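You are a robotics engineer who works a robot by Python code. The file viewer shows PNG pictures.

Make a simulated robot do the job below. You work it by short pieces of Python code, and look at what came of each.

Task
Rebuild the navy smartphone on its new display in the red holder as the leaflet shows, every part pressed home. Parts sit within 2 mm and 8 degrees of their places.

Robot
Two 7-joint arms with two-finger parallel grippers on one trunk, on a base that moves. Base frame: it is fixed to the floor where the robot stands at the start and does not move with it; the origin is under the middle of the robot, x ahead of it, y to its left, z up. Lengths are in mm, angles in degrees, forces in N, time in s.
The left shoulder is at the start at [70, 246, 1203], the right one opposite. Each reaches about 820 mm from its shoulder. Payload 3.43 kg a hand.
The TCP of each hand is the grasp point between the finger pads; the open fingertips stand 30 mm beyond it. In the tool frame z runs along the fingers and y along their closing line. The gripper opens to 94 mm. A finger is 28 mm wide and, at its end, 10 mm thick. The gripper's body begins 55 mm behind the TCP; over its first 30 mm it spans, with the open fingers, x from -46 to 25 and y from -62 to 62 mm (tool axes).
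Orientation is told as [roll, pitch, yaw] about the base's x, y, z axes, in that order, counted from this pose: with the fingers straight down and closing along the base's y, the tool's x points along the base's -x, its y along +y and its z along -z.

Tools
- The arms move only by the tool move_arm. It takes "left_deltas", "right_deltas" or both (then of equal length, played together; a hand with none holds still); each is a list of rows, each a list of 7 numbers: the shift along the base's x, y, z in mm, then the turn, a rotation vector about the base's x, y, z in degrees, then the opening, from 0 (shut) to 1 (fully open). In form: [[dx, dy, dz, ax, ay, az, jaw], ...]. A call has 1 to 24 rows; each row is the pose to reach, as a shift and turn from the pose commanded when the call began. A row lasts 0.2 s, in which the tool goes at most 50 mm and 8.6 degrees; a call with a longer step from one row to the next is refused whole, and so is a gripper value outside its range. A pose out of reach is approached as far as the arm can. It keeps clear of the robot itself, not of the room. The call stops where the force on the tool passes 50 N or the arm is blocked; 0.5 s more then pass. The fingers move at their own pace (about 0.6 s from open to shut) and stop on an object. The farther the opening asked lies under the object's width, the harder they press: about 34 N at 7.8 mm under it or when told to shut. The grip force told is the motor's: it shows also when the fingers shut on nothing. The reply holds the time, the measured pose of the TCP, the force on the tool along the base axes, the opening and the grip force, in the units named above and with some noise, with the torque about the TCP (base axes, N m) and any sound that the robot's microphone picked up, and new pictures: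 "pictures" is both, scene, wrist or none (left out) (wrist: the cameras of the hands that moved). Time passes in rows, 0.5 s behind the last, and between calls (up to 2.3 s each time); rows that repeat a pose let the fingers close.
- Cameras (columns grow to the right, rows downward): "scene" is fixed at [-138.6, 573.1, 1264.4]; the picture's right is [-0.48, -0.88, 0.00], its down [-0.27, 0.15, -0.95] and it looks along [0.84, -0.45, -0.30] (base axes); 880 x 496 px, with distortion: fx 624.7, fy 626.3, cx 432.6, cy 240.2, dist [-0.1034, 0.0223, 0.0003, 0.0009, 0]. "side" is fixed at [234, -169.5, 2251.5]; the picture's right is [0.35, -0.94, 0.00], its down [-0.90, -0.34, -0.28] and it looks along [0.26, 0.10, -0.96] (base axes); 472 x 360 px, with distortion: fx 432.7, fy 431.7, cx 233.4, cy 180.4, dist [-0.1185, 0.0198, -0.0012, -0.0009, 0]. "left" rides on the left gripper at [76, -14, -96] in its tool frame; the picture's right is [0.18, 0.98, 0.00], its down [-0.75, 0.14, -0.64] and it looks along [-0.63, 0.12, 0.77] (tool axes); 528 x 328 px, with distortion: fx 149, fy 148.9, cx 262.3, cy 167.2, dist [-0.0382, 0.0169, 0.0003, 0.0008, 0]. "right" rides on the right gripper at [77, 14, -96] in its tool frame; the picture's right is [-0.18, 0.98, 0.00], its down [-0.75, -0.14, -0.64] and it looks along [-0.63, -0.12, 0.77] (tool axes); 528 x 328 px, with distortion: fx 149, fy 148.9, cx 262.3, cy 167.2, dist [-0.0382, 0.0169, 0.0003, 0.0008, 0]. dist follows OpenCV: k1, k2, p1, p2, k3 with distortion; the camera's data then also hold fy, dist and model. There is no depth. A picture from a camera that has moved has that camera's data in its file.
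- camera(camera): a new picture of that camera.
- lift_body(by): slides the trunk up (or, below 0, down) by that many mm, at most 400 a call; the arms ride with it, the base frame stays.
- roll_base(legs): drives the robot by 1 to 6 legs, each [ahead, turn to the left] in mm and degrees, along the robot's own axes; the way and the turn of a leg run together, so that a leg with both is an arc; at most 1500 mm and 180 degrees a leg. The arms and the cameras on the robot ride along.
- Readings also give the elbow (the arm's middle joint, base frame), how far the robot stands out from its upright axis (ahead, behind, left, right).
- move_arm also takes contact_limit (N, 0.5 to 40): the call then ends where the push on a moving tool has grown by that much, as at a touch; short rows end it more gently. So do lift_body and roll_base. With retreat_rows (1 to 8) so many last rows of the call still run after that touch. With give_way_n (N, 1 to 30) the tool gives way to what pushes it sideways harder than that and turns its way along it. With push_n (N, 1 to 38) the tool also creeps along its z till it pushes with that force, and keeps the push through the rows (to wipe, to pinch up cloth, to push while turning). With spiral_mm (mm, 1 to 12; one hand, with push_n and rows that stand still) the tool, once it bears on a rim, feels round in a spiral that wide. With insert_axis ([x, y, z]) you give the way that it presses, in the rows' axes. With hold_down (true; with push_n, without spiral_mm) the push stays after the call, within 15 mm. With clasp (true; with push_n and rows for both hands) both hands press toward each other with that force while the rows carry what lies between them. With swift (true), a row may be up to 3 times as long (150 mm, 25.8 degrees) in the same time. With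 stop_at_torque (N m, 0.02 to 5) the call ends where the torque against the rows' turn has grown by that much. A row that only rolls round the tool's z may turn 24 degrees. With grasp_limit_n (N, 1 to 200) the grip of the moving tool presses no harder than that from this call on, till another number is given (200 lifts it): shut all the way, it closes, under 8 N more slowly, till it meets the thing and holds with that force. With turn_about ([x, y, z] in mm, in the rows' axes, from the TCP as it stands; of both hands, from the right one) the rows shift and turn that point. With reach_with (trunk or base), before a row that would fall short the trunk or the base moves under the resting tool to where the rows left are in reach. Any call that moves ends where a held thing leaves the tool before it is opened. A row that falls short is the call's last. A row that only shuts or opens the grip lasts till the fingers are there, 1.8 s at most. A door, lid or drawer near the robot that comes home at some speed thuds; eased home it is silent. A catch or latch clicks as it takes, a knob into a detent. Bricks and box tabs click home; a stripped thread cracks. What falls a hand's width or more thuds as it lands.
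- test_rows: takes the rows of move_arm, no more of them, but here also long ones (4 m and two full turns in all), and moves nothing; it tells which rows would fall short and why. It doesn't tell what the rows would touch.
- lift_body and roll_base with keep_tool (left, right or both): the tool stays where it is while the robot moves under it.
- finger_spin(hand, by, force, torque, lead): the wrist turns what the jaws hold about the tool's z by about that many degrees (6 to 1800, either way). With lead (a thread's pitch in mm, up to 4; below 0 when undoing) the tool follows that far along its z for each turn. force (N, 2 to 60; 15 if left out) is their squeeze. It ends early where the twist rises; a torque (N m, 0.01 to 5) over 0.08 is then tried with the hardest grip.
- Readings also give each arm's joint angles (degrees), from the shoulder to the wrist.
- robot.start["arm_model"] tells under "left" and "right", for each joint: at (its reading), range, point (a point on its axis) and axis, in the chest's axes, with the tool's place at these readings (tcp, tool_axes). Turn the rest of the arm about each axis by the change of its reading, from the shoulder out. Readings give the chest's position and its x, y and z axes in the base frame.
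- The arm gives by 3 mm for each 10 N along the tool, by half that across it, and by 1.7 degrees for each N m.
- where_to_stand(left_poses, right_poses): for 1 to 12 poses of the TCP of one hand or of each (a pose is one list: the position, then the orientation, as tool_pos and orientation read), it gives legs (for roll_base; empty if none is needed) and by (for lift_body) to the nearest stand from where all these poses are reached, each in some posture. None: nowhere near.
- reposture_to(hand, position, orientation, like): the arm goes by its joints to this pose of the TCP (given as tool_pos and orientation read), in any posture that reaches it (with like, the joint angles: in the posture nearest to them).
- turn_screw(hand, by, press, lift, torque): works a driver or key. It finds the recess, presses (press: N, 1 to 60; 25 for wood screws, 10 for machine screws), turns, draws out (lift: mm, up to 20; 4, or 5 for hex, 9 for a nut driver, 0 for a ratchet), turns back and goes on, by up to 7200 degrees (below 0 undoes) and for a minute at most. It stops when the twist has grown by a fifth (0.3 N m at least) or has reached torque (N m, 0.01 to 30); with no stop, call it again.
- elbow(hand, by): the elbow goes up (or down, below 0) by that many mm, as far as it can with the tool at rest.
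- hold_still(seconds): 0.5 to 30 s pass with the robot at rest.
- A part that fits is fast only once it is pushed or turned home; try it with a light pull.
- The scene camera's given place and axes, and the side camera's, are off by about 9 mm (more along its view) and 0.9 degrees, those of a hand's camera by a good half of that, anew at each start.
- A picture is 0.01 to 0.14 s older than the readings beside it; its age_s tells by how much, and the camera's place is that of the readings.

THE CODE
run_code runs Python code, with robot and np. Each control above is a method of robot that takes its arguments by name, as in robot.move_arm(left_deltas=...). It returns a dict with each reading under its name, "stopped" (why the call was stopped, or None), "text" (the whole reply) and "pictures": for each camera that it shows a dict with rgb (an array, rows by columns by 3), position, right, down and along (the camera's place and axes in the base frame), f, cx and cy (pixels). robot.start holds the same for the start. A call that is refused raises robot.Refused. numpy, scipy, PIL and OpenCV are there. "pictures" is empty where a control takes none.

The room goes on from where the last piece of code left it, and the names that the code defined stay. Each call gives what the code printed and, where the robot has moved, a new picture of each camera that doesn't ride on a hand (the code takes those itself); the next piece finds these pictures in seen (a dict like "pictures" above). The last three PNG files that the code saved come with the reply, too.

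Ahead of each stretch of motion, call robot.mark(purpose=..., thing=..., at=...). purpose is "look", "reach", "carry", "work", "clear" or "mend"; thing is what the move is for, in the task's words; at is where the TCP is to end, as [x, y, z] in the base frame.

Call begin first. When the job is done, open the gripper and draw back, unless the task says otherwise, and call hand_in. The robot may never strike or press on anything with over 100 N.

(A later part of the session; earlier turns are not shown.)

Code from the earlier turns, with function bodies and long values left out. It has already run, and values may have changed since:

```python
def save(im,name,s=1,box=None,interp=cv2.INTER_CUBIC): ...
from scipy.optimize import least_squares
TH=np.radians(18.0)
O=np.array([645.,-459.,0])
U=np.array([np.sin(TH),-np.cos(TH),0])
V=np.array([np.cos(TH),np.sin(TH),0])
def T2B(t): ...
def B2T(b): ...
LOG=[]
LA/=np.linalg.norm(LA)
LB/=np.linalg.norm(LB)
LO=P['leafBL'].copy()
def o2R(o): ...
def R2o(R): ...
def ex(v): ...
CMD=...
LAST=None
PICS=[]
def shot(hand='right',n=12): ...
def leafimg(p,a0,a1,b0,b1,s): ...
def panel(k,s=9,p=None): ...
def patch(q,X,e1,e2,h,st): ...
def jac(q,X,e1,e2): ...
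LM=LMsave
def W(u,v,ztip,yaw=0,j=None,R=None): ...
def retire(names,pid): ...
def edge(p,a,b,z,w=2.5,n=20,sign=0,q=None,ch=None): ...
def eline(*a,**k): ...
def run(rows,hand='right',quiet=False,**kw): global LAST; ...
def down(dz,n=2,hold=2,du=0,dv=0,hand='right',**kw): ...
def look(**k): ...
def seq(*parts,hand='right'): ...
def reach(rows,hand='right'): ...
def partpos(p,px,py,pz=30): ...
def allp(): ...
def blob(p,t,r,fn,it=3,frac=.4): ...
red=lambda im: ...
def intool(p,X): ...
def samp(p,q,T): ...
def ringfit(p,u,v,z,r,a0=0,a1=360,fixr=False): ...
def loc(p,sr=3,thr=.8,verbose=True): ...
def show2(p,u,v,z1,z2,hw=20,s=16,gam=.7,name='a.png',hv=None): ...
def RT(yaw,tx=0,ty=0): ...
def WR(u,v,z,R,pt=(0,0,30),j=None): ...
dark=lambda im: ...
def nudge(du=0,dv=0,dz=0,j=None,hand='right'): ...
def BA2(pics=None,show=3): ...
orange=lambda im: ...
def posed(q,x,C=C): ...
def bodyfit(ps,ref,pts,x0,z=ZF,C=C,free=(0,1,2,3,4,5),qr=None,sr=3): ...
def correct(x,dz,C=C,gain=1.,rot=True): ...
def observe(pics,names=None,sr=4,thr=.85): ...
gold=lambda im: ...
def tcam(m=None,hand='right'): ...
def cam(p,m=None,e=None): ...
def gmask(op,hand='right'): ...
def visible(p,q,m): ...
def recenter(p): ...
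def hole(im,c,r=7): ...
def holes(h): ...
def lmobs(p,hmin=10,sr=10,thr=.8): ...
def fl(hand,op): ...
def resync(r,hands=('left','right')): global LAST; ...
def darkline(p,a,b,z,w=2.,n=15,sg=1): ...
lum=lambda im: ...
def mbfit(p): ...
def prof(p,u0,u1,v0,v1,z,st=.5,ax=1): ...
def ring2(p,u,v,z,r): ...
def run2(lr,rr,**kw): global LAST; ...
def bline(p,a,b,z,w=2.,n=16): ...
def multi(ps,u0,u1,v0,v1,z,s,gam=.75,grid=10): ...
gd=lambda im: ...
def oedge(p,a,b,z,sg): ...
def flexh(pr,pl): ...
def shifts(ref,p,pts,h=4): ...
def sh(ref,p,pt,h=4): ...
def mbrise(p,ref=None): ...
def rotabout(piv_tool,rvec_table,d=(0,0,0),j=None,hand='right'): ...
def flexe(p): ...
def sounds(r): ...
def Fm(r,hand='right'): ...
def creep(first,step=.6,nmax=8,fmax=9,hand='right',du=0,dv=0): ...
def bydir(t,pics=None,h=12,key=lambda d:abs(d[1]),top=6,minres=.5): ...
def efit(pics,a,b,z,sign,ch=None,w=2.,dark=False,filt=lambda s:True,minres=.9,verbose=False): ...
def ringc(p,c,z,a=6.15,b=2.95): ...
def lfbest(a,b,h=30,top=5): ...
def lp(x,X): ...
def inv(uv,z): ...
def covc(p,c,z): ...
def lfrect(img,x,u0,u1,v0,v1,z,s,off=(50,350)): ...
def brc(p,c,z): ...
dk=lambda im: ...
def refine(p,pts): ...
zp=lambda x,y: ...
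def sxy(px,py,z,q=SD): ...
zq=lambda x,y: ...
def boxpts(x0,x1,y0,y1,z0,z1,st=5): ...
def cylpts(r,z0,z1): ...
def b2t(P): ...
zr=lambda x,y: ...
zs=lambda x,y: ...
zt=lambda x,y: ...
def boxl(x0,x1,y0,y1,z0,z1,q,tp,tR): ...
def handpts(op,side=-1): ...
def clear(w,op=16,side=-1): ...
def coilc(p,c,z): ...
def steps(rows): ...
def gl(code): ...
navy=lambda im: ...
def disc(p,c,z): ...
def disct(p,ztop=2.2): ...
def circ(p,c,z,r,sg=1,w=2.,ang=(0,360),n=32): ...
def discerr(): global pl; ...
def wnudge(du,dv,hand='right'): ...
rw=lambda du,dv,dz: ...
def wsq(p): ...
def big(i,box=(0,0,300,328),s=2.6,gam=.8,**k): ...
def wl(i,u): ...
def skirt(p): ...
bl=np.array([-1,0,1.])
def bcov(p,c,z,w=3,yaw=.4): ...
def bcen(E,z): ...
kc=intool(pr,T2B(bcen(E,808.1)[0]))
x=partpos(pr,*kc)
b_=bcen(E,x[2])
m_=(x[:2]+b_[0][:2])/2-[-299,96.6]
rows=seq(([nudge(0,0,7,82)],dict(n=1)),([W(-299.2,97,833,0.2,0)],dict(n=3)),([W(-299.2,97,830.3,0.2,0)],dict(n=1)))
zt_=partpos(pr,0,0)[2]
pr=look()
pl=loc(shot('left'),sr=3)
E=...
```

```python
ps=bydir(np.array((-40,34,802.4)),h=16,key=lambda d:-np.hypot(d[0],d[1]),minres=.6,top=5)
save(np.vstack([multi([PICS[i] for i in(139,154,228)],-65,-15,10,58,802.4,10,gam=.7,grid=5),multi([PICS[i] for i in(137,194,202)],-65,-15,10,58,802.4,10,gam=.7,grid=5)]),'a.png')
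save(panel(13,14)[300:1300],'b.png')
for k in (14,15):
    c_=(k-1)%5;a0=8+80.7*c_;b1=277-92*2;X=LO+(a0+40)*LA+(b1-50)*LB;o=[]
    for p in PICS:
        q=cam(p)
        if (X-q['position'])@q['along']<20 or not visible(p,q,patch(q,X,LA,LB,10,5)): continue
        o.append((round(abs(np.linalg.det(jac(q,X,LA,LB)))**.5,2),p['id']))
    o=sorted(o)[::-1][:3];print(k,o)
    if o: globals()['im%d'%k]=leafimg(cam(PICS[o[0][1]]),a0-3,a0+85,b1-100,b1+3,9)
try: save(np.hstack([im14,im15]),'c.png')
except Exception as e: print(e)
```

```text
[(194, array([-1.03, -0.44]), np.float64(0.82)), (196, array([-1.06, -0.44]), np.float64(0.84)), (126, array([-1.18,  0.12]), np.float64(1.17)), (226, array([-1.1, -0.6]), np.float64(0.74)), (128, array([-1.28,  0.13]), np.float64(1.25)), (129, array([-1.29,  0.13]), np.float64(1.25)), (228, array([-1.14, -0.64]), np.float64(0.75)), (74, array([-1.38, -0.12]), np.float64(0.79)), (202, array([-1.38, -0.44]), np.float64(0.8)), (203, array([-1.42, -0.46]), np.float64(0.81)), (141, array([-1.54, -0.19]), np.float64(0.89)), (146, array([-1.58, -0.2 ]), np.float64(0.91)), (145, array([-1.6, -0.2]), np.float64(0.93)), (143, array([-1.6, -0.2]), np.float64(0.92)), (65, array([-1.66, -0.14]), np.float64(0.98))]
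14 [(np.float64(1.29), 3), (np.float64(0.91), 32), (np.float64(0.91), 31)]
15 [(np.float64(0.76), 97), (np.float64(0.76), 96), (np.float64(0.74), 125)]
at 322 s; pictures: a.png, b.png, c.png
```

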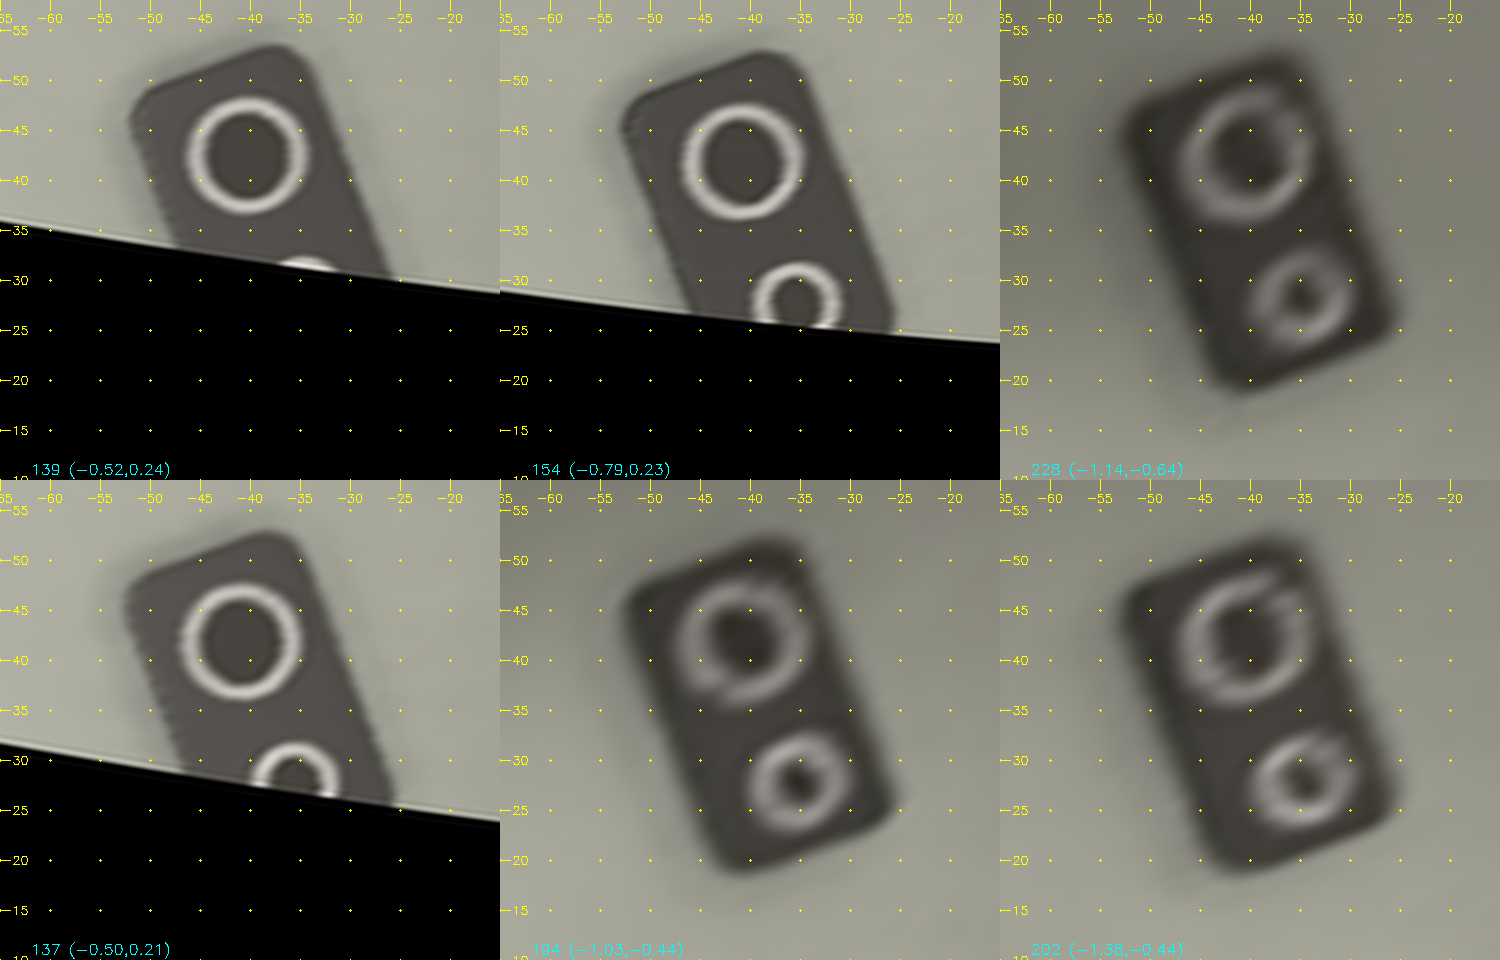

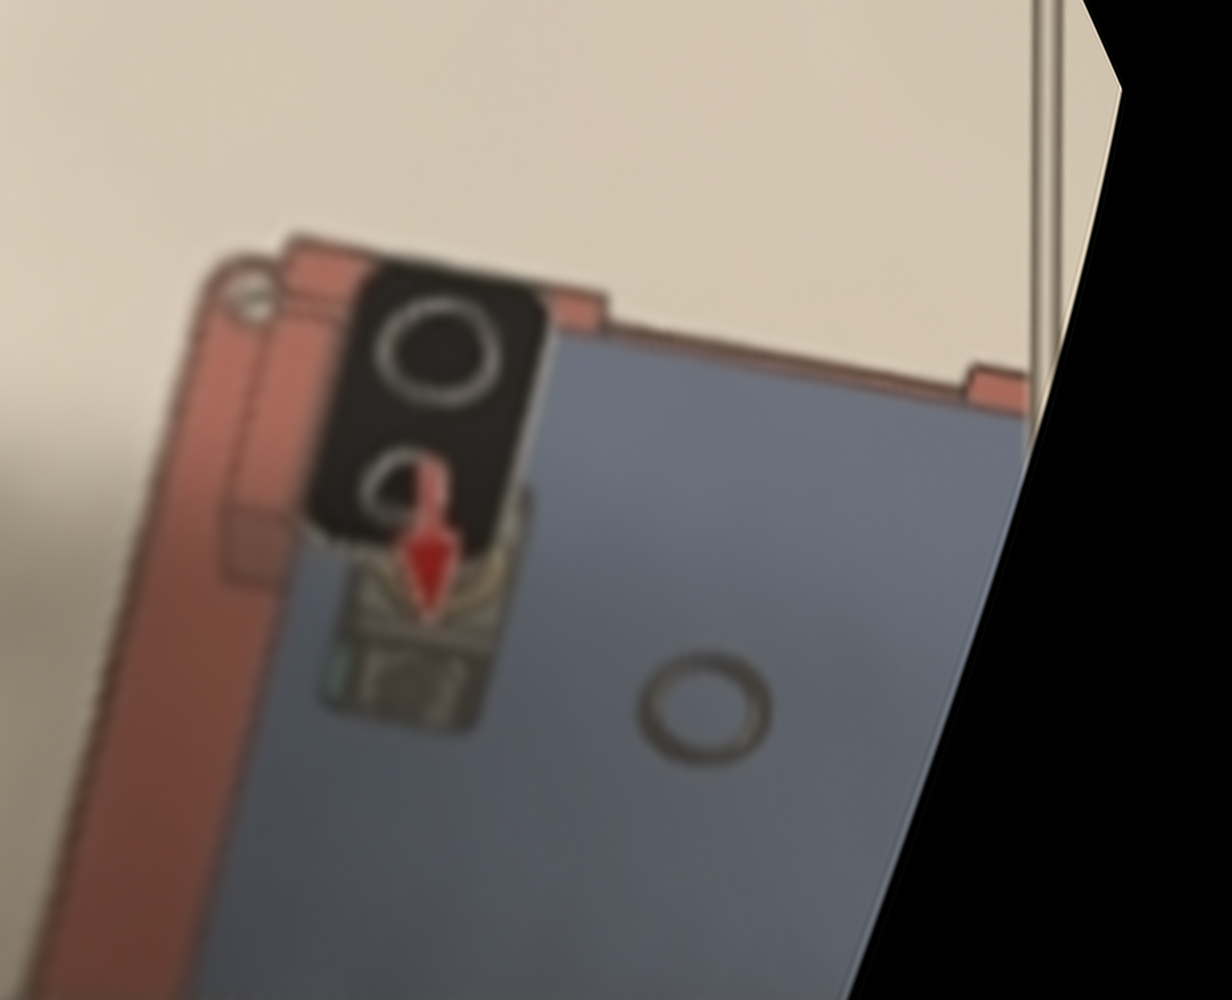

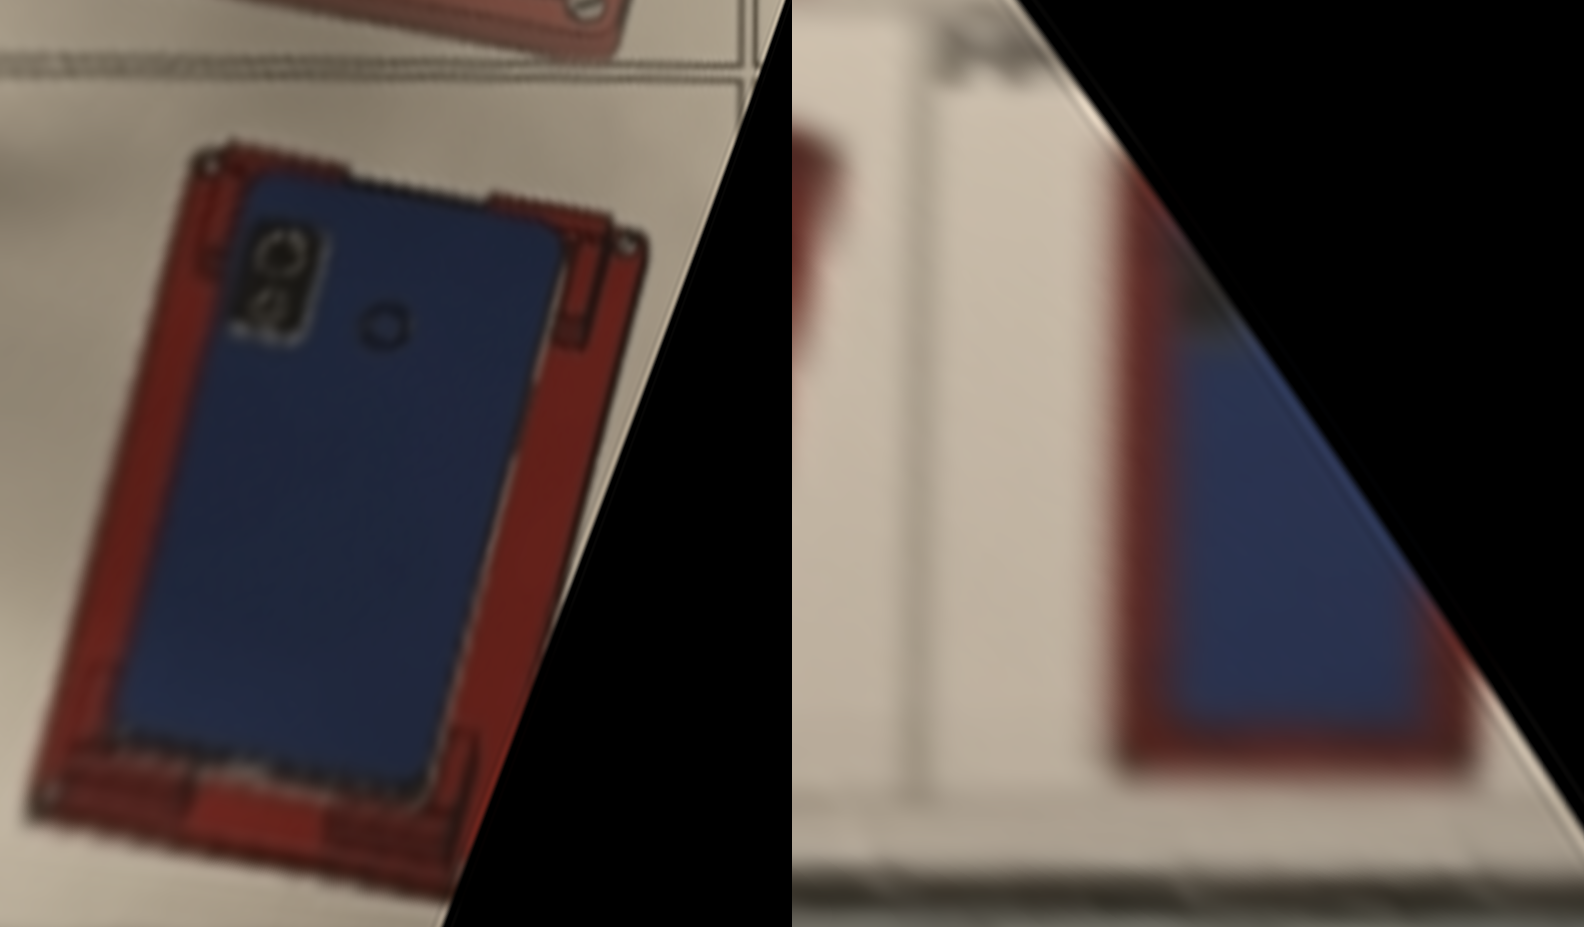

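```python
def tric(pics,c,z,r,w):
    A_=[];Y_=[]
    for p in pics:
        q=cam(p);X=T2B([*c,z])
        if (X-q['position'])@q['along']<20 or not visible(p,q,patch(q,X,U,V,r+1,r/2)) or abs(np.linalg.det(jac(q,X,U,V)))**.5<.75: continue
        k=circ(p,c,z,r,-1,w);d=B2T(q['position'])-[*c,z];A_+=[[1,0,-d[0]/d[2]],[0,1,-d[1]/d[2]]];Y_+=[k[0],k[1]]
    A_=np.array(A_);Y_=np.array(Y_);s=least_squares(lambda x:(A_@x-Y_)/.1,[*c,0],loss='soft_l1');return np.round([s.x[0],s.x[1],z+s.x[2]],2),len(Y_)//2,np.median(abs(s.fun)).round(1)*.1
RP=[p for p in PICS if p['cam']=='right' and 39<=p['id']]
RBIG=tric(RP,(-41.2,41.9),802.8,5.4,1.5);RSM=tric(RP,(-35.5,27.5),802.8,3.7,1.3);print(RBIG,RSM)
d=RBIG[0]-RSM[0];LY=np.degrees(np.arctan2(-d[0],d[1]));print(LY,np.linalg.norm(d[:2]))
ax_=d[:2]/np.linalg.norm(d[:2]);nx_=np.array([ax_[1],-ax_[0]]);mid=(RBIG[0]+RSM[0])[:2]/2
def ledges(p,mid,ax_,z):
    nx_=np.array([ax_[1],-ax_[0]]);o={}
    for n,a,b,s,dr in(('L',(-9.3,-4),(-9.3,11),-1,nx_),('R',(9.3,-4),(9.3,11),1,nx_),('F',(5,17),(-5,17),1,ax_),('N',(5,-14.7),(-5,-14.7),-1,ax_)):
        f=lambda a:mid+nx_*a[0]+ax_*a[1]
        try: e=edge(p,f(a),f(b),z,w=2,sign=s);o[n]=round(float(np.median((e-mid)@dr)),2)
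        except Exception: o[n]=None
    return o
for i in (137,151,154,126,128,194,196,228):
    d=B2T(cam(PICS[i])['position'])-[*mid,802.4];print(i,(np.array([d[:2]@nx_,d[:2]@ax_])/d[2]).round(2),ledges(PICS[i],mid,ax_,802.4))
for i,z_ in ((279,827.15),(280,827.15),(276,828.3)):
    p=PICS[i];print(i,[eline(p,a,b,z_,w=2,sign=s,ch=bl)[0] for a,b,s in(((-332.3,136),(-332.3,157),-1),((-318,136),(-318,157),1),((-321,160.6),(-330,160.6),1),((-321,132.6),(-330,132.6),-1))])
print(circ(PICS[279],(-325.4,153.6),824.8,5.6,-1,1.5),circ(PICS[280],(-325.4,153.6),824.8,5.6,-1,1.5))
```

```text
(array([-40.86,  41.88, 802.62]), 45, np.float64(0.08000000000000002)) (array([-35.45,  27.75, 802.67]), 23, np.float64(0.1))
20.95050981372634 15.130267677737894
137 [-0.41  0.37] {'L': -10.12, 'R': 9.11, 'F': 17.29, 'N': -15.13}
151 [-0.63  0.47] {'L': -10.21, 'R': 9.34, 'F': 17.38, 'N': -16.04}
154 [-0.67  0.49] {'L': -10.38, 'R': 9.2, 'F': 17.42, 'N': -15.39}
126 [-1.08  0.53] {'L': -10.79, 'R': 9.06, 'F': 17.3, 'N': -14.86}
128 [-1.16  0.58] {'L': -10.8, 'R': 9.07, 'F': 17.46, 'N': -14.78}
194 [-1.13 -0.04] {'L': -10.6, 'R': 9.19, 'F': 16.62, 'N': -14.82}
196 [-1.16 -0.03] {'L': -10.63, 'R': 9.16, 'F': 16.75, 'N': -14.81}
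228 [-1.31 -0.19] {'L': -10.57, 'R': 9.65, 'F': 17.0, 'N': -14.6}
279 [array([-331.89,  146.5 ]), array([-318.25,  146.5 ]), array([-325.5 ,  160.02]), array([-325.5 ,  132.96])]
280 [array([-332.57,  146.5 ]), array([-318.7,  146.5]), array([-325.5 ,  160.07]), array([-325.5,  133.2])]
276 [array([-331.96,  146.5 ]), array([-318.24,  146.5 ]), array([-325.5 ,  160.02]), array([-325.5 ,  132.93])]
[-324.9   153.15    5.51] [-325.46  153.45    5.63]
at 322 s; pictures: none, as the robot has not moved
```

```python
import inspect
ps=robot.camera(camera='side')['pictures']['side']; pc=robot.camera(camera='scene')['pictures']['scene']
from PIL import Image
Image.fromarray(ps['rgb']).resize((944,720),Image.LANCZOS).save('side.png')
Image.fromarray(pc['rgb']).save('scene.png')
LC=mid+1.1*ax_
print(LC)
for ty in (0,1,2):
    w=WR(LC[0],LC[1],800.2,RT(20.9,0,ty),(0,-.3,30),23)
    print(ty,clear(w,23,1))
```

```text
[-38.55  35.84]
0 {'leaflet': (254, 'bulge'), 'wall': (422, 'bulge'), 'tray': (481, 'bulge'), 'rwall': (5, 'body')}
1 {'leaflet': (255, 'bulge'), 'wall': (422, 'bulge'), 'tray': (480, 'bulge'), 'rwall': (6, 'body')}
2 {'leaflet': (256, 'bulge'), 'wall': (423, 'bulge'), 'tray': (479, 'bulge'), 'rwall': (8, 'body')}
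at 322 s; pictures: side.png, scene.png
```

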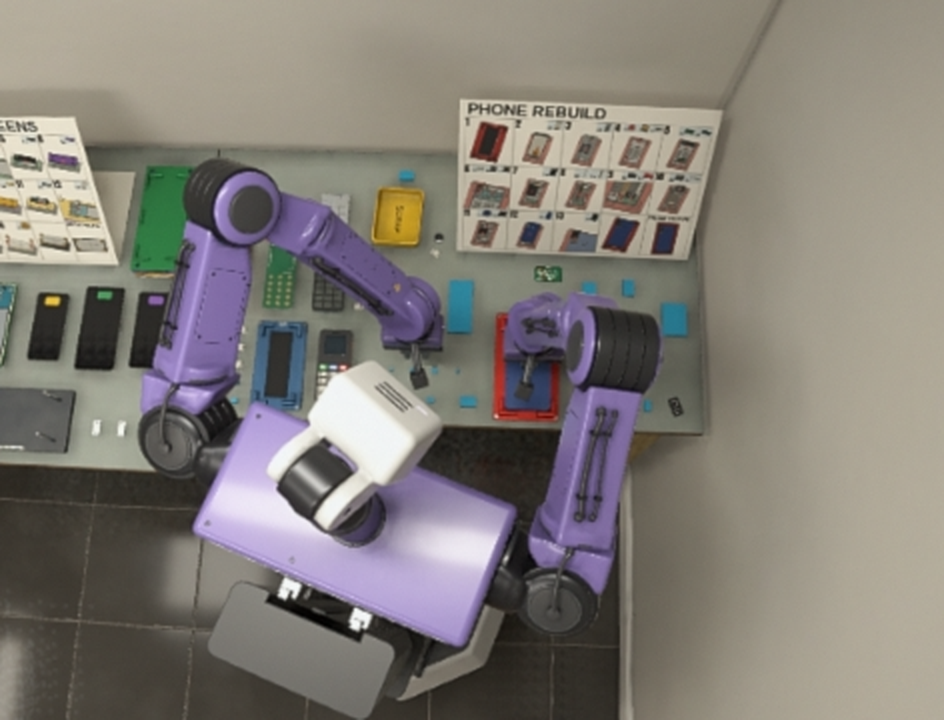

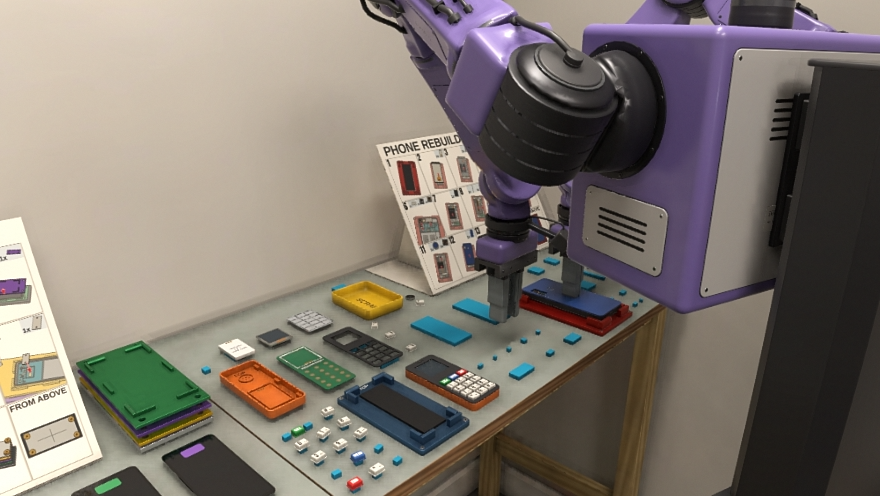

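```python
for i,L in enumerate(LOG):
    if L['hand']!='right': continue
    r=L['r'];t=B2T(np.array(r['right_tool_pos']))
    if t[0]>-125:
        k=[x for x in r if 'elbow' in x and 'right' in x]
        print(i,t.round(0),round(R2o(o2R(r['right_orientation']))[2]-np.degrees(TH)),B2T(np.array(r[k[0]])).round(0))
r=LOG[-1]['r'];print(B2T(np.array(r['right_elbow'])) if 'right_elbow' in r else r.keys())
print(LAST['text'])
```

```text
120 [-95. 149. 844.] 0 [-109.  -64. 1291.]
121 [-93. 151. 836.] 0 [-112.  -62. 1284.]
122 [-93. 151. 836.] 0 [-112.  -62. 1284.]
187 [-120.  251.  840.] 0 [-149.  -25. 1220.]
188 [-122.  250.  836.] 0 [-151.  -19. 1218.]
210 [-41. 194. 842.] 0 [-104.  -59. 1248.]
211 [-39. 196. 839.] 0 [-105.  -52. 1246.]
212 [-39. 195. 834.] 0 [-102.  -55. 1238.]
213 [-39. 195. 834.] 0 [-102.  -55. 1238.]
[-238.32  -36.75 1353.4 ]
time_s: 321.6
left_tool_pos: [591.8, 38.7, 879.0]
left_orientation: [-0.6, -0.1, 17.9]
left_contact_force: [0.4, 0.1, -0.3]
left_ft_torque: [-0.01, -0.01, -0.01]
left_opening: 19.6
left_grip_force: 0.0
left_joint angles: [123.6, 8.5, 34.6, 121.0, -66.0, -38.9, 117.4]
left_elbow: [559.6, 232.6, 1337.9]
right_tool_pos: [645.2, -144.2, 856.9]
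right_orientation: [0.0, 0.1, 18.3]
right_contact_force: [0.4, 0.0, 1.7]
right_ft_torque: [-0.03, -0.05, 0.02]
right_opening: 0.0
right_grip_force: 19.9
right_joint angles: [126.6, -7.3, 19.7, 109.3, -27.2, -24.4, 35.3]
right_elbow: [536.4, -243.7, 1353.4]
right joints allow a turn about the tool's z of: [80.0, -250.0]
trunk travel left (down, up): [-783.0, 57.0]
robot x, y, heading: [230.1, -27.6, -1.6]
stands out: [482.0, 272.0, 343.0, 309.0]
chest position: [227.2, -31.4, 1203.3]
chest axes: [[0.9995, -0.0305, 0.0], [0.0305, 0.9995, -0.0001], [0.0, 0.0, 1.0]]
heard: snap
at 322 s; pictures: none, as the robot has not moved
```

```python
RL=RT(20.9,0,1)
w0=nudge(4,-1,16,2)
w1=WR(-200,72,850,RT(9,0,.4),(0,-.3,30),14)
w2=WR(-75,43,838,RT(20,0,1),(0,-.3,30),26)
w3=WR(LC[0]-3,LC[1],812,RL,(0,-.3,30),26)
rows=seq(([w0,w1,w2,w3],dict(n=11)),('hold',1))
print(steps(rows),clear(w3,26,1))
if reach(rows):
    robot.mark(purpose='reach',thing='lens cover',at=[float(x) for x in w3[0]])
    r=run(rows)
    print('elbow',B2T(np.array(r['right_elbow'])))
    p=look();save(p['rgb'],'a.png',2)
    save(multi([p],-70,-10,5,65,802.6,12),'b.png')
```

```text
[(16, np.float64(0.0)), (28, np.float64(2.5)), (29, np.float64(2.6)), (29, np.float64(2.6)), (29, np.float64(2.5)), (29, np.float64(2.5)), (29, np.float64(2.5)), (29, np.float64(2.5)), (28, np.float64(2.4)), (29, np.float64(0.6)), (13, np.float64(0.3)), (0, np.float64(0.0))] {'leaflet': (260, 'fing'), 'wall': (422, 'bulge'), 'tray': (479, 'bulge'), 'rwall': (9, 'body')}
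12 every row is in reach
t324.4 tip [-40.96  34.96 811.4 ] err [ 0.85 -0.73 -0.59] rot [-0.06  0.08  0.1 ] F [0.03 0.1  0.6 ] Tq [-0.02 -0.02 -0.03] op 26.1 gf 0.1 stop None []
elbow [ -57.3 -133.  1318.5]
pic 281 n 2 tip [-41.74  35.19 811.5 ] vs cmd [ 0.1  -0.46 -0.49] yaw 21.08 res -1.00
at 324 s; pictures: scene, side, a.png, b.png
```

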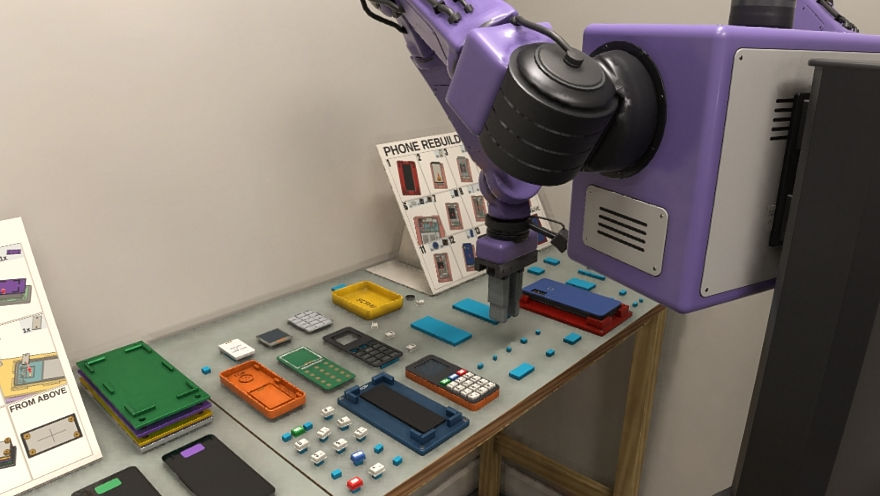

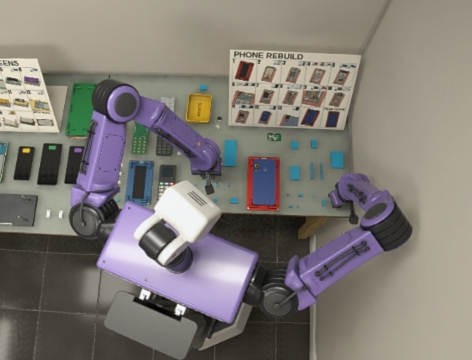

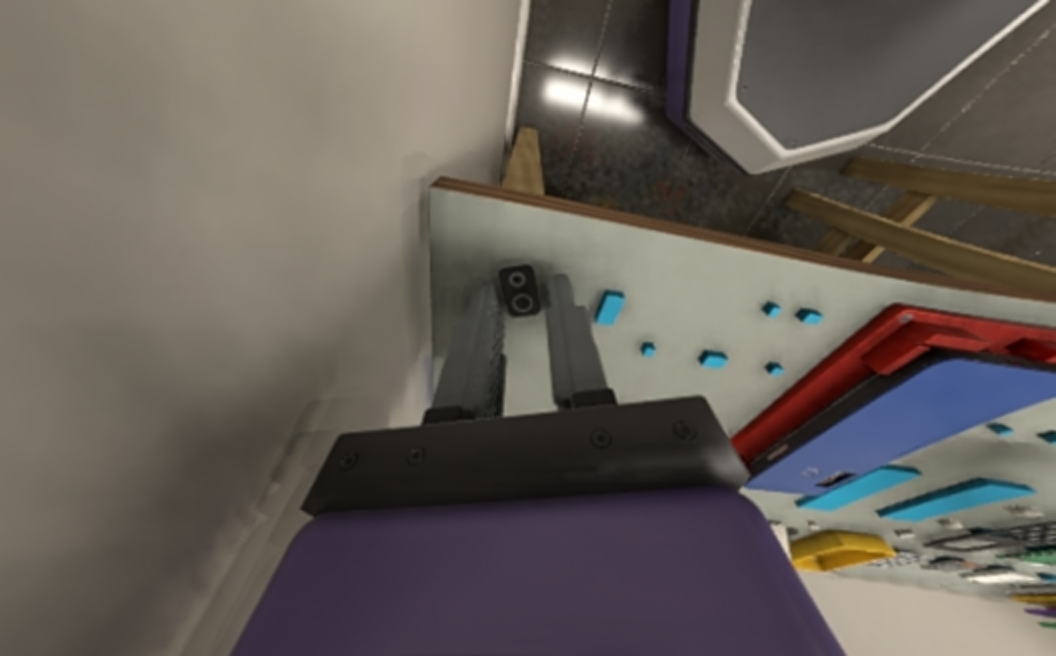

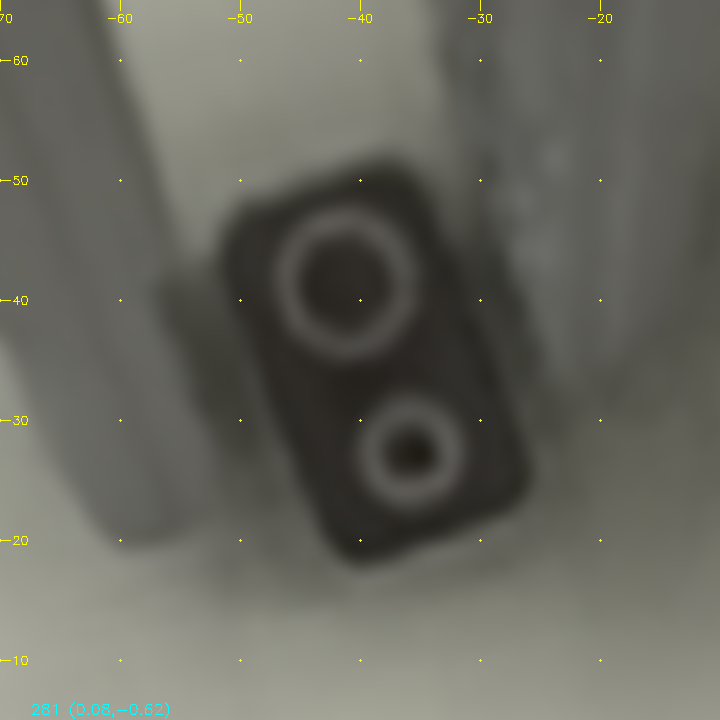

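```python
print(p['used'])
loc(p,sr=5,thr=.7);print(p['used'])
b=circ(p,RBIG[0],802.65,5.4,-1,2.);s=circ(p,RSM[0],802.65,3.7,-1,2.);print(b,s)
m=(b[:2]+s[:2])/2;a=(b[:2]-s[:2]);print(np.linalg.norm(a));a/=np.linalg.norm(a);print(m,np.degrees(np.arctan2(-a[0],a[1])))
print(ledges(p,m,a,802.4))
C=m+1.1*a
print('centre in tool',intool(p,T2B([C[0],C[1],802.4])), 'rings',intool(p,T2B([b[0],b[1],802.65])),intool(p,T2B([s[0],s[1],802.65])))
print(B2T(CMD['right']['p']+CMD['right']['R']@[0,0,30]))
save(multi([p],-70,-10,5,65,802.6,12),'b.png')
```

```text
['scrBR', 'lensB']
pic 281 n 4 tip [-42.09  35.19 813.56] vs cmd [-0.24 -0.48  1.57] yaw 20.99 res 0.32
['blk2', 'blk4', 'scrBR', 'lensB']
[-41.77  42.72   5.1 ] [-36.19  28.44   3.34]
15.331496991487818
[-38.98  35.58] 21.343386122046063
{'L': -9.55, 'R': 9.4, 'F': 17.09, 'N': -15.43}
centre in tool [-0.38 -2.86 41.21] rings [-6.94 -2.82 40.94] [ 8.39 -2.92 40.98]
[-41.83  35.74 811.99]
at 324 s; pictures: b.png
```

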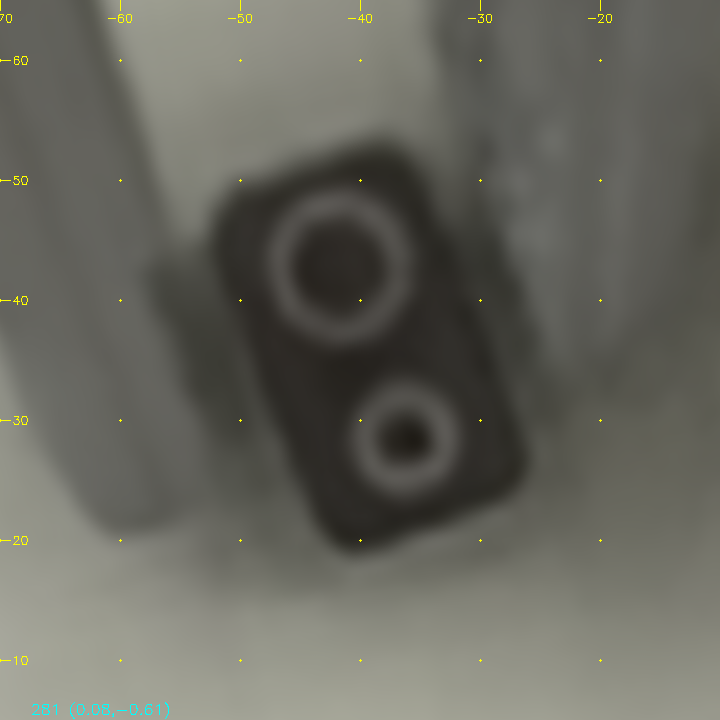

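```python
p['e']=np.zeros(6)
for n,l in LM.items(): l['obs'].pop(id(p),None)
print(partpos(p,0,0,30))
b=circ(p,RBIG[0],802.65,5.4,-1,2.);s=circ(p,RSM[0],802.65,3.7,-1,2.);print(b,s)
m=(b[:2]+s[:2])/2;a=(b[:2]-s[:2]);print(np.linalg.norm(a));a/=np.linalg.norm(a);print(m,np.degrees(np.arctan2(-a[0],a[1])))
print(ledges(p,m,a,802.4))
C=m+1.1*a
print('centre in tool',intool(p,T2B([C[0],C[1],802.4])), 'rings',intool(p,T2B([b[0],b[1],802.65])),intool(p,T2B([s[0],s[1],802.65])))
print({n:(B2T(l['X']).round(1),l['t1']) for n,l in LM.items() if l['t1']>=281 and B2T(l['X'])[0]>-260})
save(multi([p],-260,20,-10,160,802,3.5,grid=20),'b.png')
```

```text
[-41.74  35.19 811.5 ]
[-41.26  41.38   5.02] [-35.73  27.29   3.29]
15.136346983337827
[-38.49  34.34] 21.428862127882578
{'L': -9.4, 'R': 9.27, 'F': 16.82, 'N': -15.21}
centre in tool [ 0.85 -2.57 39.14] rings [-5.62 -2.53 38.88] [ 9.52 -2.62 38.92]
{'lf5_322_268': (array([ -99. ,  447.2, 1033. ]), 1000000000.0), 'lf5_328_162': (array([-88.1, 393.6, 950.9]), 1000000000.0), 'lf5_349_258': (array([ -73.3,  442.7, 1025. ]), 1000000000.0), 'lf5_279_263': (array([-132.6,  439.1, 1030.3]), 1000000000.0), 'lf5_348_161': (array([-69.8, 393.5, 950.5]), 1000000000.0), 'lf5_386_240': (array([ -38.4,  434.4, 1010.5]), 1000000000.0), 'lf5_370_266': (array([ -53.7,  446.7, 1031.7]), 1000000000.0), 'lf5_294_240': (array([-119. ,  428.9, 1012.6]), 1000000000.0), 'lf5_262_246': (array([-147.9,  431.3, 1016.8]), 1000000000.0), 'lf5_367_207': (array([-55.8, 418.6, 983.3]), 1000000000.0), 'lf4_239_261': (array([-175.3,  437.7, 1028.2]), 1000000000.0), 'lf4_240_163': (array([-174.2,  393.4,  950.9]), 1000000000.0), 'lf4_279_263': (array([-139.1,  438.9, 1029.9]), 1000000000.0), 'lf4_256_263': (array([-159.9,  438.9, 1029.7]), 1000000000.0), 'lf4_266_162':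 (array([-150.5,  392.8,  950.2]), 1000000000.0), 'lf4_286_247': (array([-132.6,  431.7, 1017.3]), 1000000000.0), 'lf4_206_260': (array([-205. ,  437.1, 1027.2]), 1000000000.0), 'lf4_212_239': (array([-200.2,  427.5, 1010.6]), 1000000000.0), 'lf4_287_170': (array([-131.2,  396.6,  956.5]), 1000000000.0), 'lf10_325_172': (array([-90.6, 394. , 951.5]), 1000000000.0), 'lf10_371_82': (array([-48.9, 353.3, 880.8]), 1000000000.0), 'lf10_359_86': (array([-61.7, 358.9, 880.1]), 1000000000.0), 'lf10_349_171': (array([-69.3, 393.6, 950.6]), 1000000000.0), 'lf10_267_176': (array([-143.5,  395.2,  954.1]), 1000000000.0), 'lf10_376_157': (array([-44. , 387.7, 940. ]), 1000000000.0), 'lf10_326_85': (array([-88.9, 354.7, 883. ]), 1000000000.0), 'lf10_309_172': (array([-105.6,  393.8,  951.6]), 1000000000.0), 'lf10_346_81': (array([-74. , 356.4, 875.9]), 1000000000.0), 'lf9_238_172': (array([-176.3,  394.1,  952.2]), 1000000000.0), 'lf9_297_170': (array([-122.4,  393.4,  950.9]), 1000000000.0), 'lf9_267_170': (array([-149.8,  393. ,  950.5]), 1000000000.0), 'lf9_287_178': (array([-131.5,  397. ,  957.2]), 1000000000.0), 'lf9_292_135': (array([-126.3,  377.4,  923.2]), 1000000000.0), 'lf9_251_198': (array([-164.3,  406. ,  973.2]), 1000000000.0), 'lf9_278_132': (array([-139.2,  376.1,  921.1]), 1000000000.0), 'lf9_212_152': (array([-199.5,  384.8,  936.5]), 1000000000.0), 'lf9_178_170': (array([-230.5,  392.4,  950.3]), 1000000000.0), 'lf9_264_120': (array([-151.6,  370.4,  911.3]), 1000000000.0), 'lf9_275_179': (array([-142.6,  397.6,  958.3]), 1000000000.0), 'lf9_257_136': (array([-158.5,  377.7,  923.6]), 1000000000.0), 'lf8_158_173': (array([-256.9,  393.1,  951.6]), 1000000000.0), 'lf8_189_172': (array([-229.1,  392.6,  950.7]), 1000000000.0), 'lf8_167_77': (array([-248.6,  349.3,  875.1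]), 1000000000.0), 'lf8_173_200': (array([-247.8,  411.2,  972.1]), 1000000000.0), 'lf8_200_150': (array([-218.9,  383. ,  933.6]), 1000000000.0), 'lf8_181_114': (array([-235.5,  366.4,  904.9]), 1000000000.0), 'lf13_164_83': (array([-250.8,  349.6,  875.7]), 1000000000.0), 'lf13_217_82': (array([-202.1,  349.2,  875.1]), 1000000000.0), 'lf13_170_110': (array([-244.6,  361.7,  896.7]), 1000000000.0), 'lf13_204_53': (array([-214. ,  335.9,  851.7]), 1000000000.0), 'lf13_195_41': (array([-221.6,  330.6,  842.7]), 1000000000.0), 'lf13_191_56': (array([-225.8,  337.2,  854.4]), 1000000000.0), 'lf13_180_119': (array([-236.1,  366.1,  904.4]), 1000000000.0), 'lf13_226_82': (array([-193.8,  349.4,  875.1]), 1000000000.0), 'screwTR': (array([-248. ,  187.9,  810. ]), 1000000000.0), 'blk2': (array([-122.7,   59.4,  803.1]), 1000000000.0), 'blk3': (array([-201.5,   17.1,  804.5]), 1000000000.0), 'blk4': (array([-176.5,   16.9,  803.5]), 1000000000.0), 'cBR': (array([-246.7,    4. ,  808.1]), 1000000000.0), 'scrBR': (array([-246.5,    5.7,  808.4]), 1000000000.0), 'lensA': (array([-42.4,  39.6, 802.5]), 1000000000.0), 'lensB': (array([-37.2,  27.9, 802.4]), 1000000000.0), 'blk5': (array([-88.2,  28.7, 805.3]), 1000000000.0)}
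at 324 s; pictures: b.png
```

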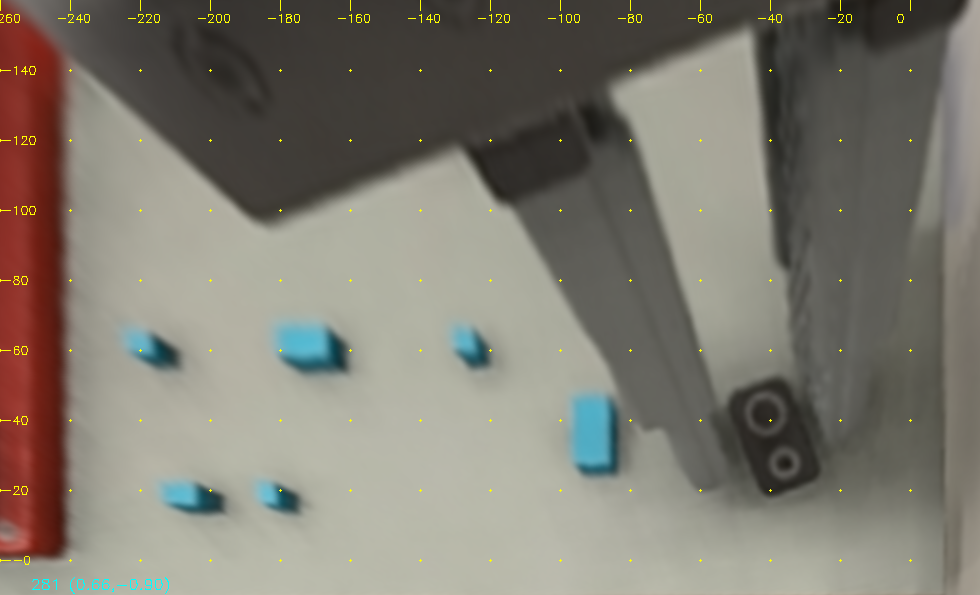

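```python
c=CMD['right'];d=c['R']@np.array([0.6,-2.27,10.6])
w=(c['p']+d,ex([0,0,.2])@c['R'],24/94);print(B2T(O+d),clear(w,24,1))
rows=seq(([w],dict(n=3)),('hold',1))
robot.mark(purpose='reach',thing='lens cover',at=[float(x) for x in w[0]])
r=run(rows);print('elbow',B2T(np.array(r['right_elbow'])))
p=shot();recenter(p)
def lens(p,zr,b0,s0):
    b=circ(p,b0,zr,5.1,-1,2.);s=circ(p,s0,zr,3.4,-1,2.);b=circ(p,b,zr,5.1,-1,1.5);s=circ(p,s,zr,3.4,-1,1.5)
    m=(b[:2]+s[:2])/2;a=(b[:2]-s[:2]);L=np.linalg.norm(a);a/=L
    print('rings',b,s,'sep %.2f'%L,'mid',m,'yaw %.2f'%np.degrees(np.arctan2(-a[0],a[1])),ledges(p,m,a,zr-.25))
    print('in tool',intool(p,T2B([b[0],b[1],zr])),intool(p,T2B([s[0],s[1],zr])));return b,s
print(partpos(p,0,0,30));b,s=lens(p,802.65,b,s)
save(multi([p],-70,-10,5,65,802.6,12),'b.png');save(p['rgb'],'a.png',5,(200,100,340,200))
```

```text
[  2.51   0.32 -10.56] {'leaflet': (255, 'bulge'), 'wall': (422, 'bulge'), 'tray': (479, 'bulge'), 'rwall': (7, 'body')}
t325.3 tip [-39.61  34.79 802.1 ] err [-0.33 -1.16  0.67] rot [-0.13  0.16 -0.1 ] F [ 0.48 -0.15  0.  ] Tq [-0.01 -0.01  0.01] op 24.1 gf 0.1 stop None []
elbow [ -55.58 -135.14 1311.6 ]
[-39.47  35.53 801.41]
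rings [-41.16  40.68   4.92] [-35.73  26.55   3.33] sep 15.14 mid [-38.44  33.62] yaw 21.02 {'L': -10.96, 'R': 9.32, 'F': 16.59, 'N': -15.19}
in tool [-5.41 -0.3  28.74] [ 9.73 -0.29 28.81]
at 325 s; pictures: scene, side, b.png, a.png
```

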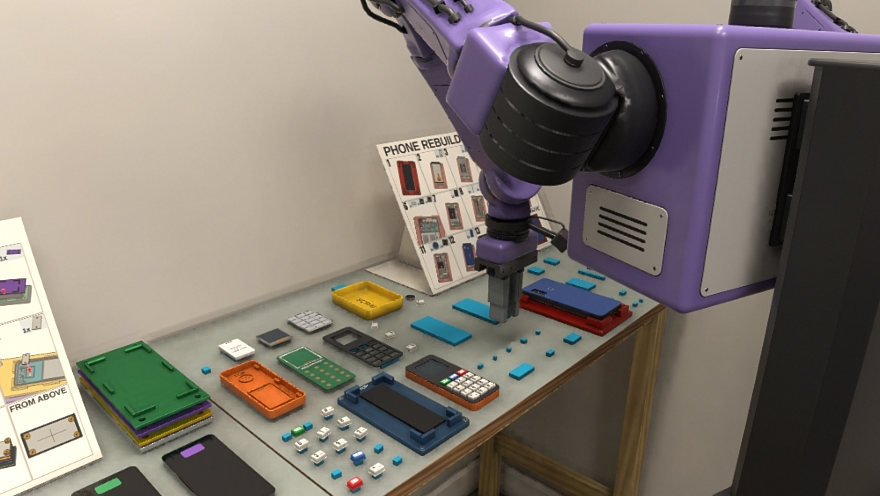

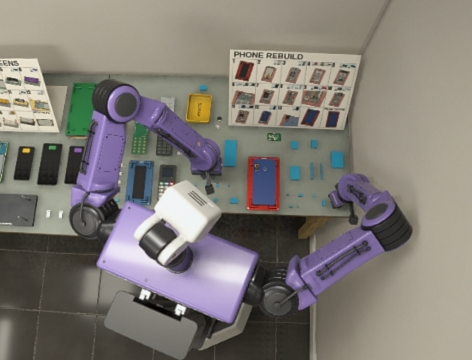

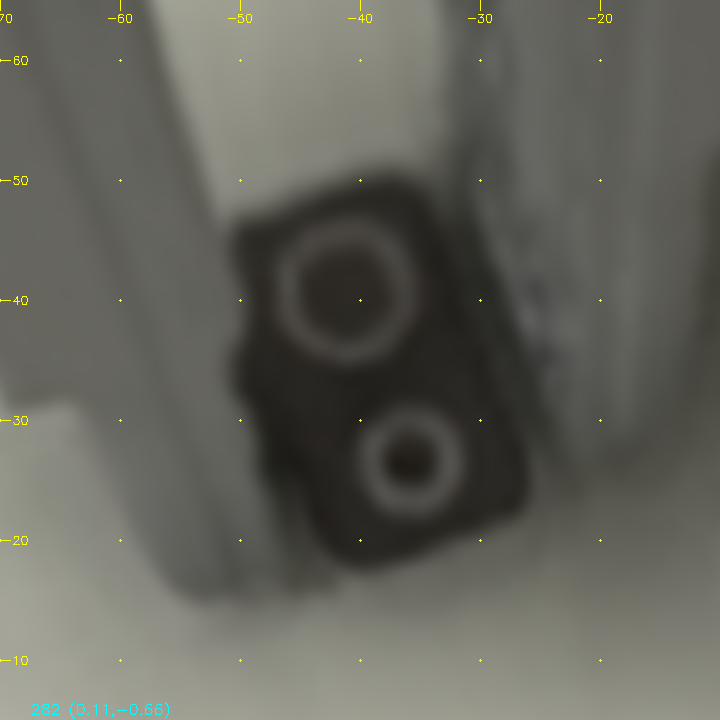

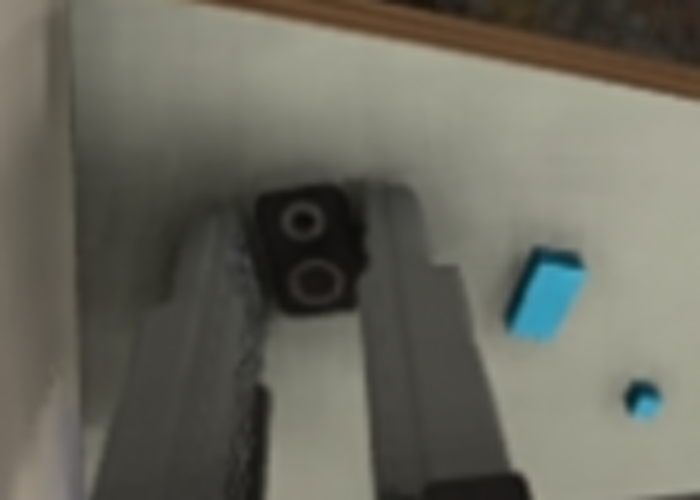

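```python
r=down(1.2,1,1);print(Fm(r))
p=shot();recenter(p);print(partpos(p,0,0,30));b,s=lens(p,802.65,b,s)
save(p['rgb'],'a.png',5,(200,100,340,200))
```

```text
t325.8 tip [-38.27  36.98 801.  ] err [1.01 1.03 0.77] rot [-0.13  0.16 -0.1 ] F [-0.47 -0.48  0.1 ] Tq [ 0.   -0.03 -0.01] op 24.1 gf 0.1 stop None []
[-0.47 -0.48  0.1 ]
[-38.79  36.49 800.3 ]
rings [-40.68  41.93   4.89] [-35.23  27.53   3.29] sep 15.40 mid [-37.95  34.73] yaw 20.73 {'L': -10.91, 'R': 9.82, 'F': 16.6, 'N': -15.26}
in tool [-5.75 -0.23 27.63] [ 9.65 -0.14 27.69]
at 326 s; pictures: scene, side, a.png
```

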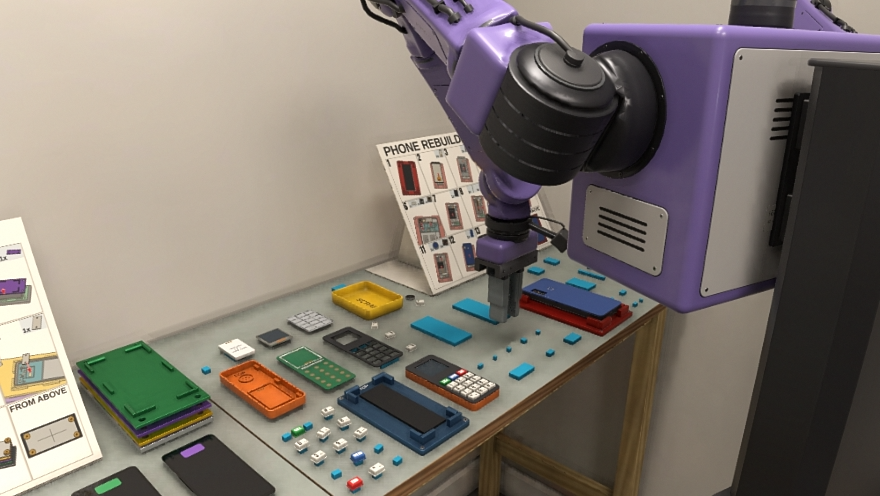

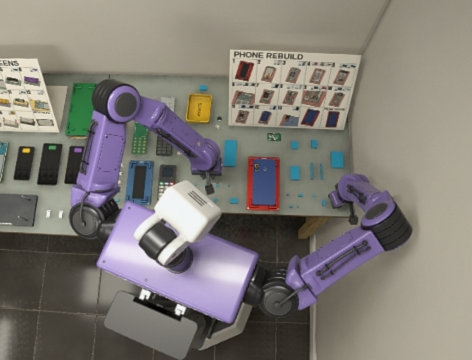

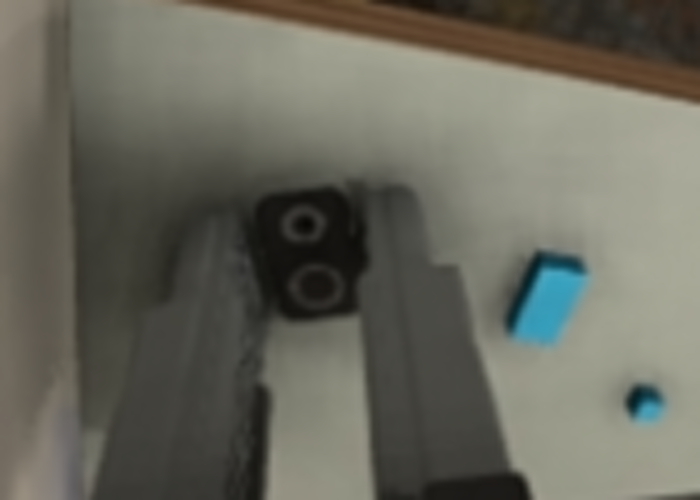

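```python
retire(['lensA','lensB'],p['id'])
rows=seq(('grip',0),('hold',1))
r=run(rows,grasp_limit_n=8)
p=shot();recenter(p);print(partpos(p,0,0,30));b,s=lens(p,802.65,b,s)
save(p['rgb'],'a.png',5,(200,100,340,200))
```

```text
t326.8 tip [-38.81  36.63 800.8 ] err [0.48 0.68 0.57] rot [-0.13  0.16 -0.1 ] F [ 0.26 -0.06  0.07] Tq [-0.01  0.03  0.03] op 18.5 gf 9.4 stop None []
[-39.13  36.36 800.43]
rings [-42.73  41.8    5.87] [-35.55  27.55   3.28] sep 15.96 mid [-39.14  34.67] yaw 26.74 {'L': -7.73, 'R': 10.46, 'F': 16.18, 'N': -15.53}
in tool [-6.36  1.37 27.73] [ 9.51 -0.21 27.82]
at 327 s; pictures: scene, side, a.png
```

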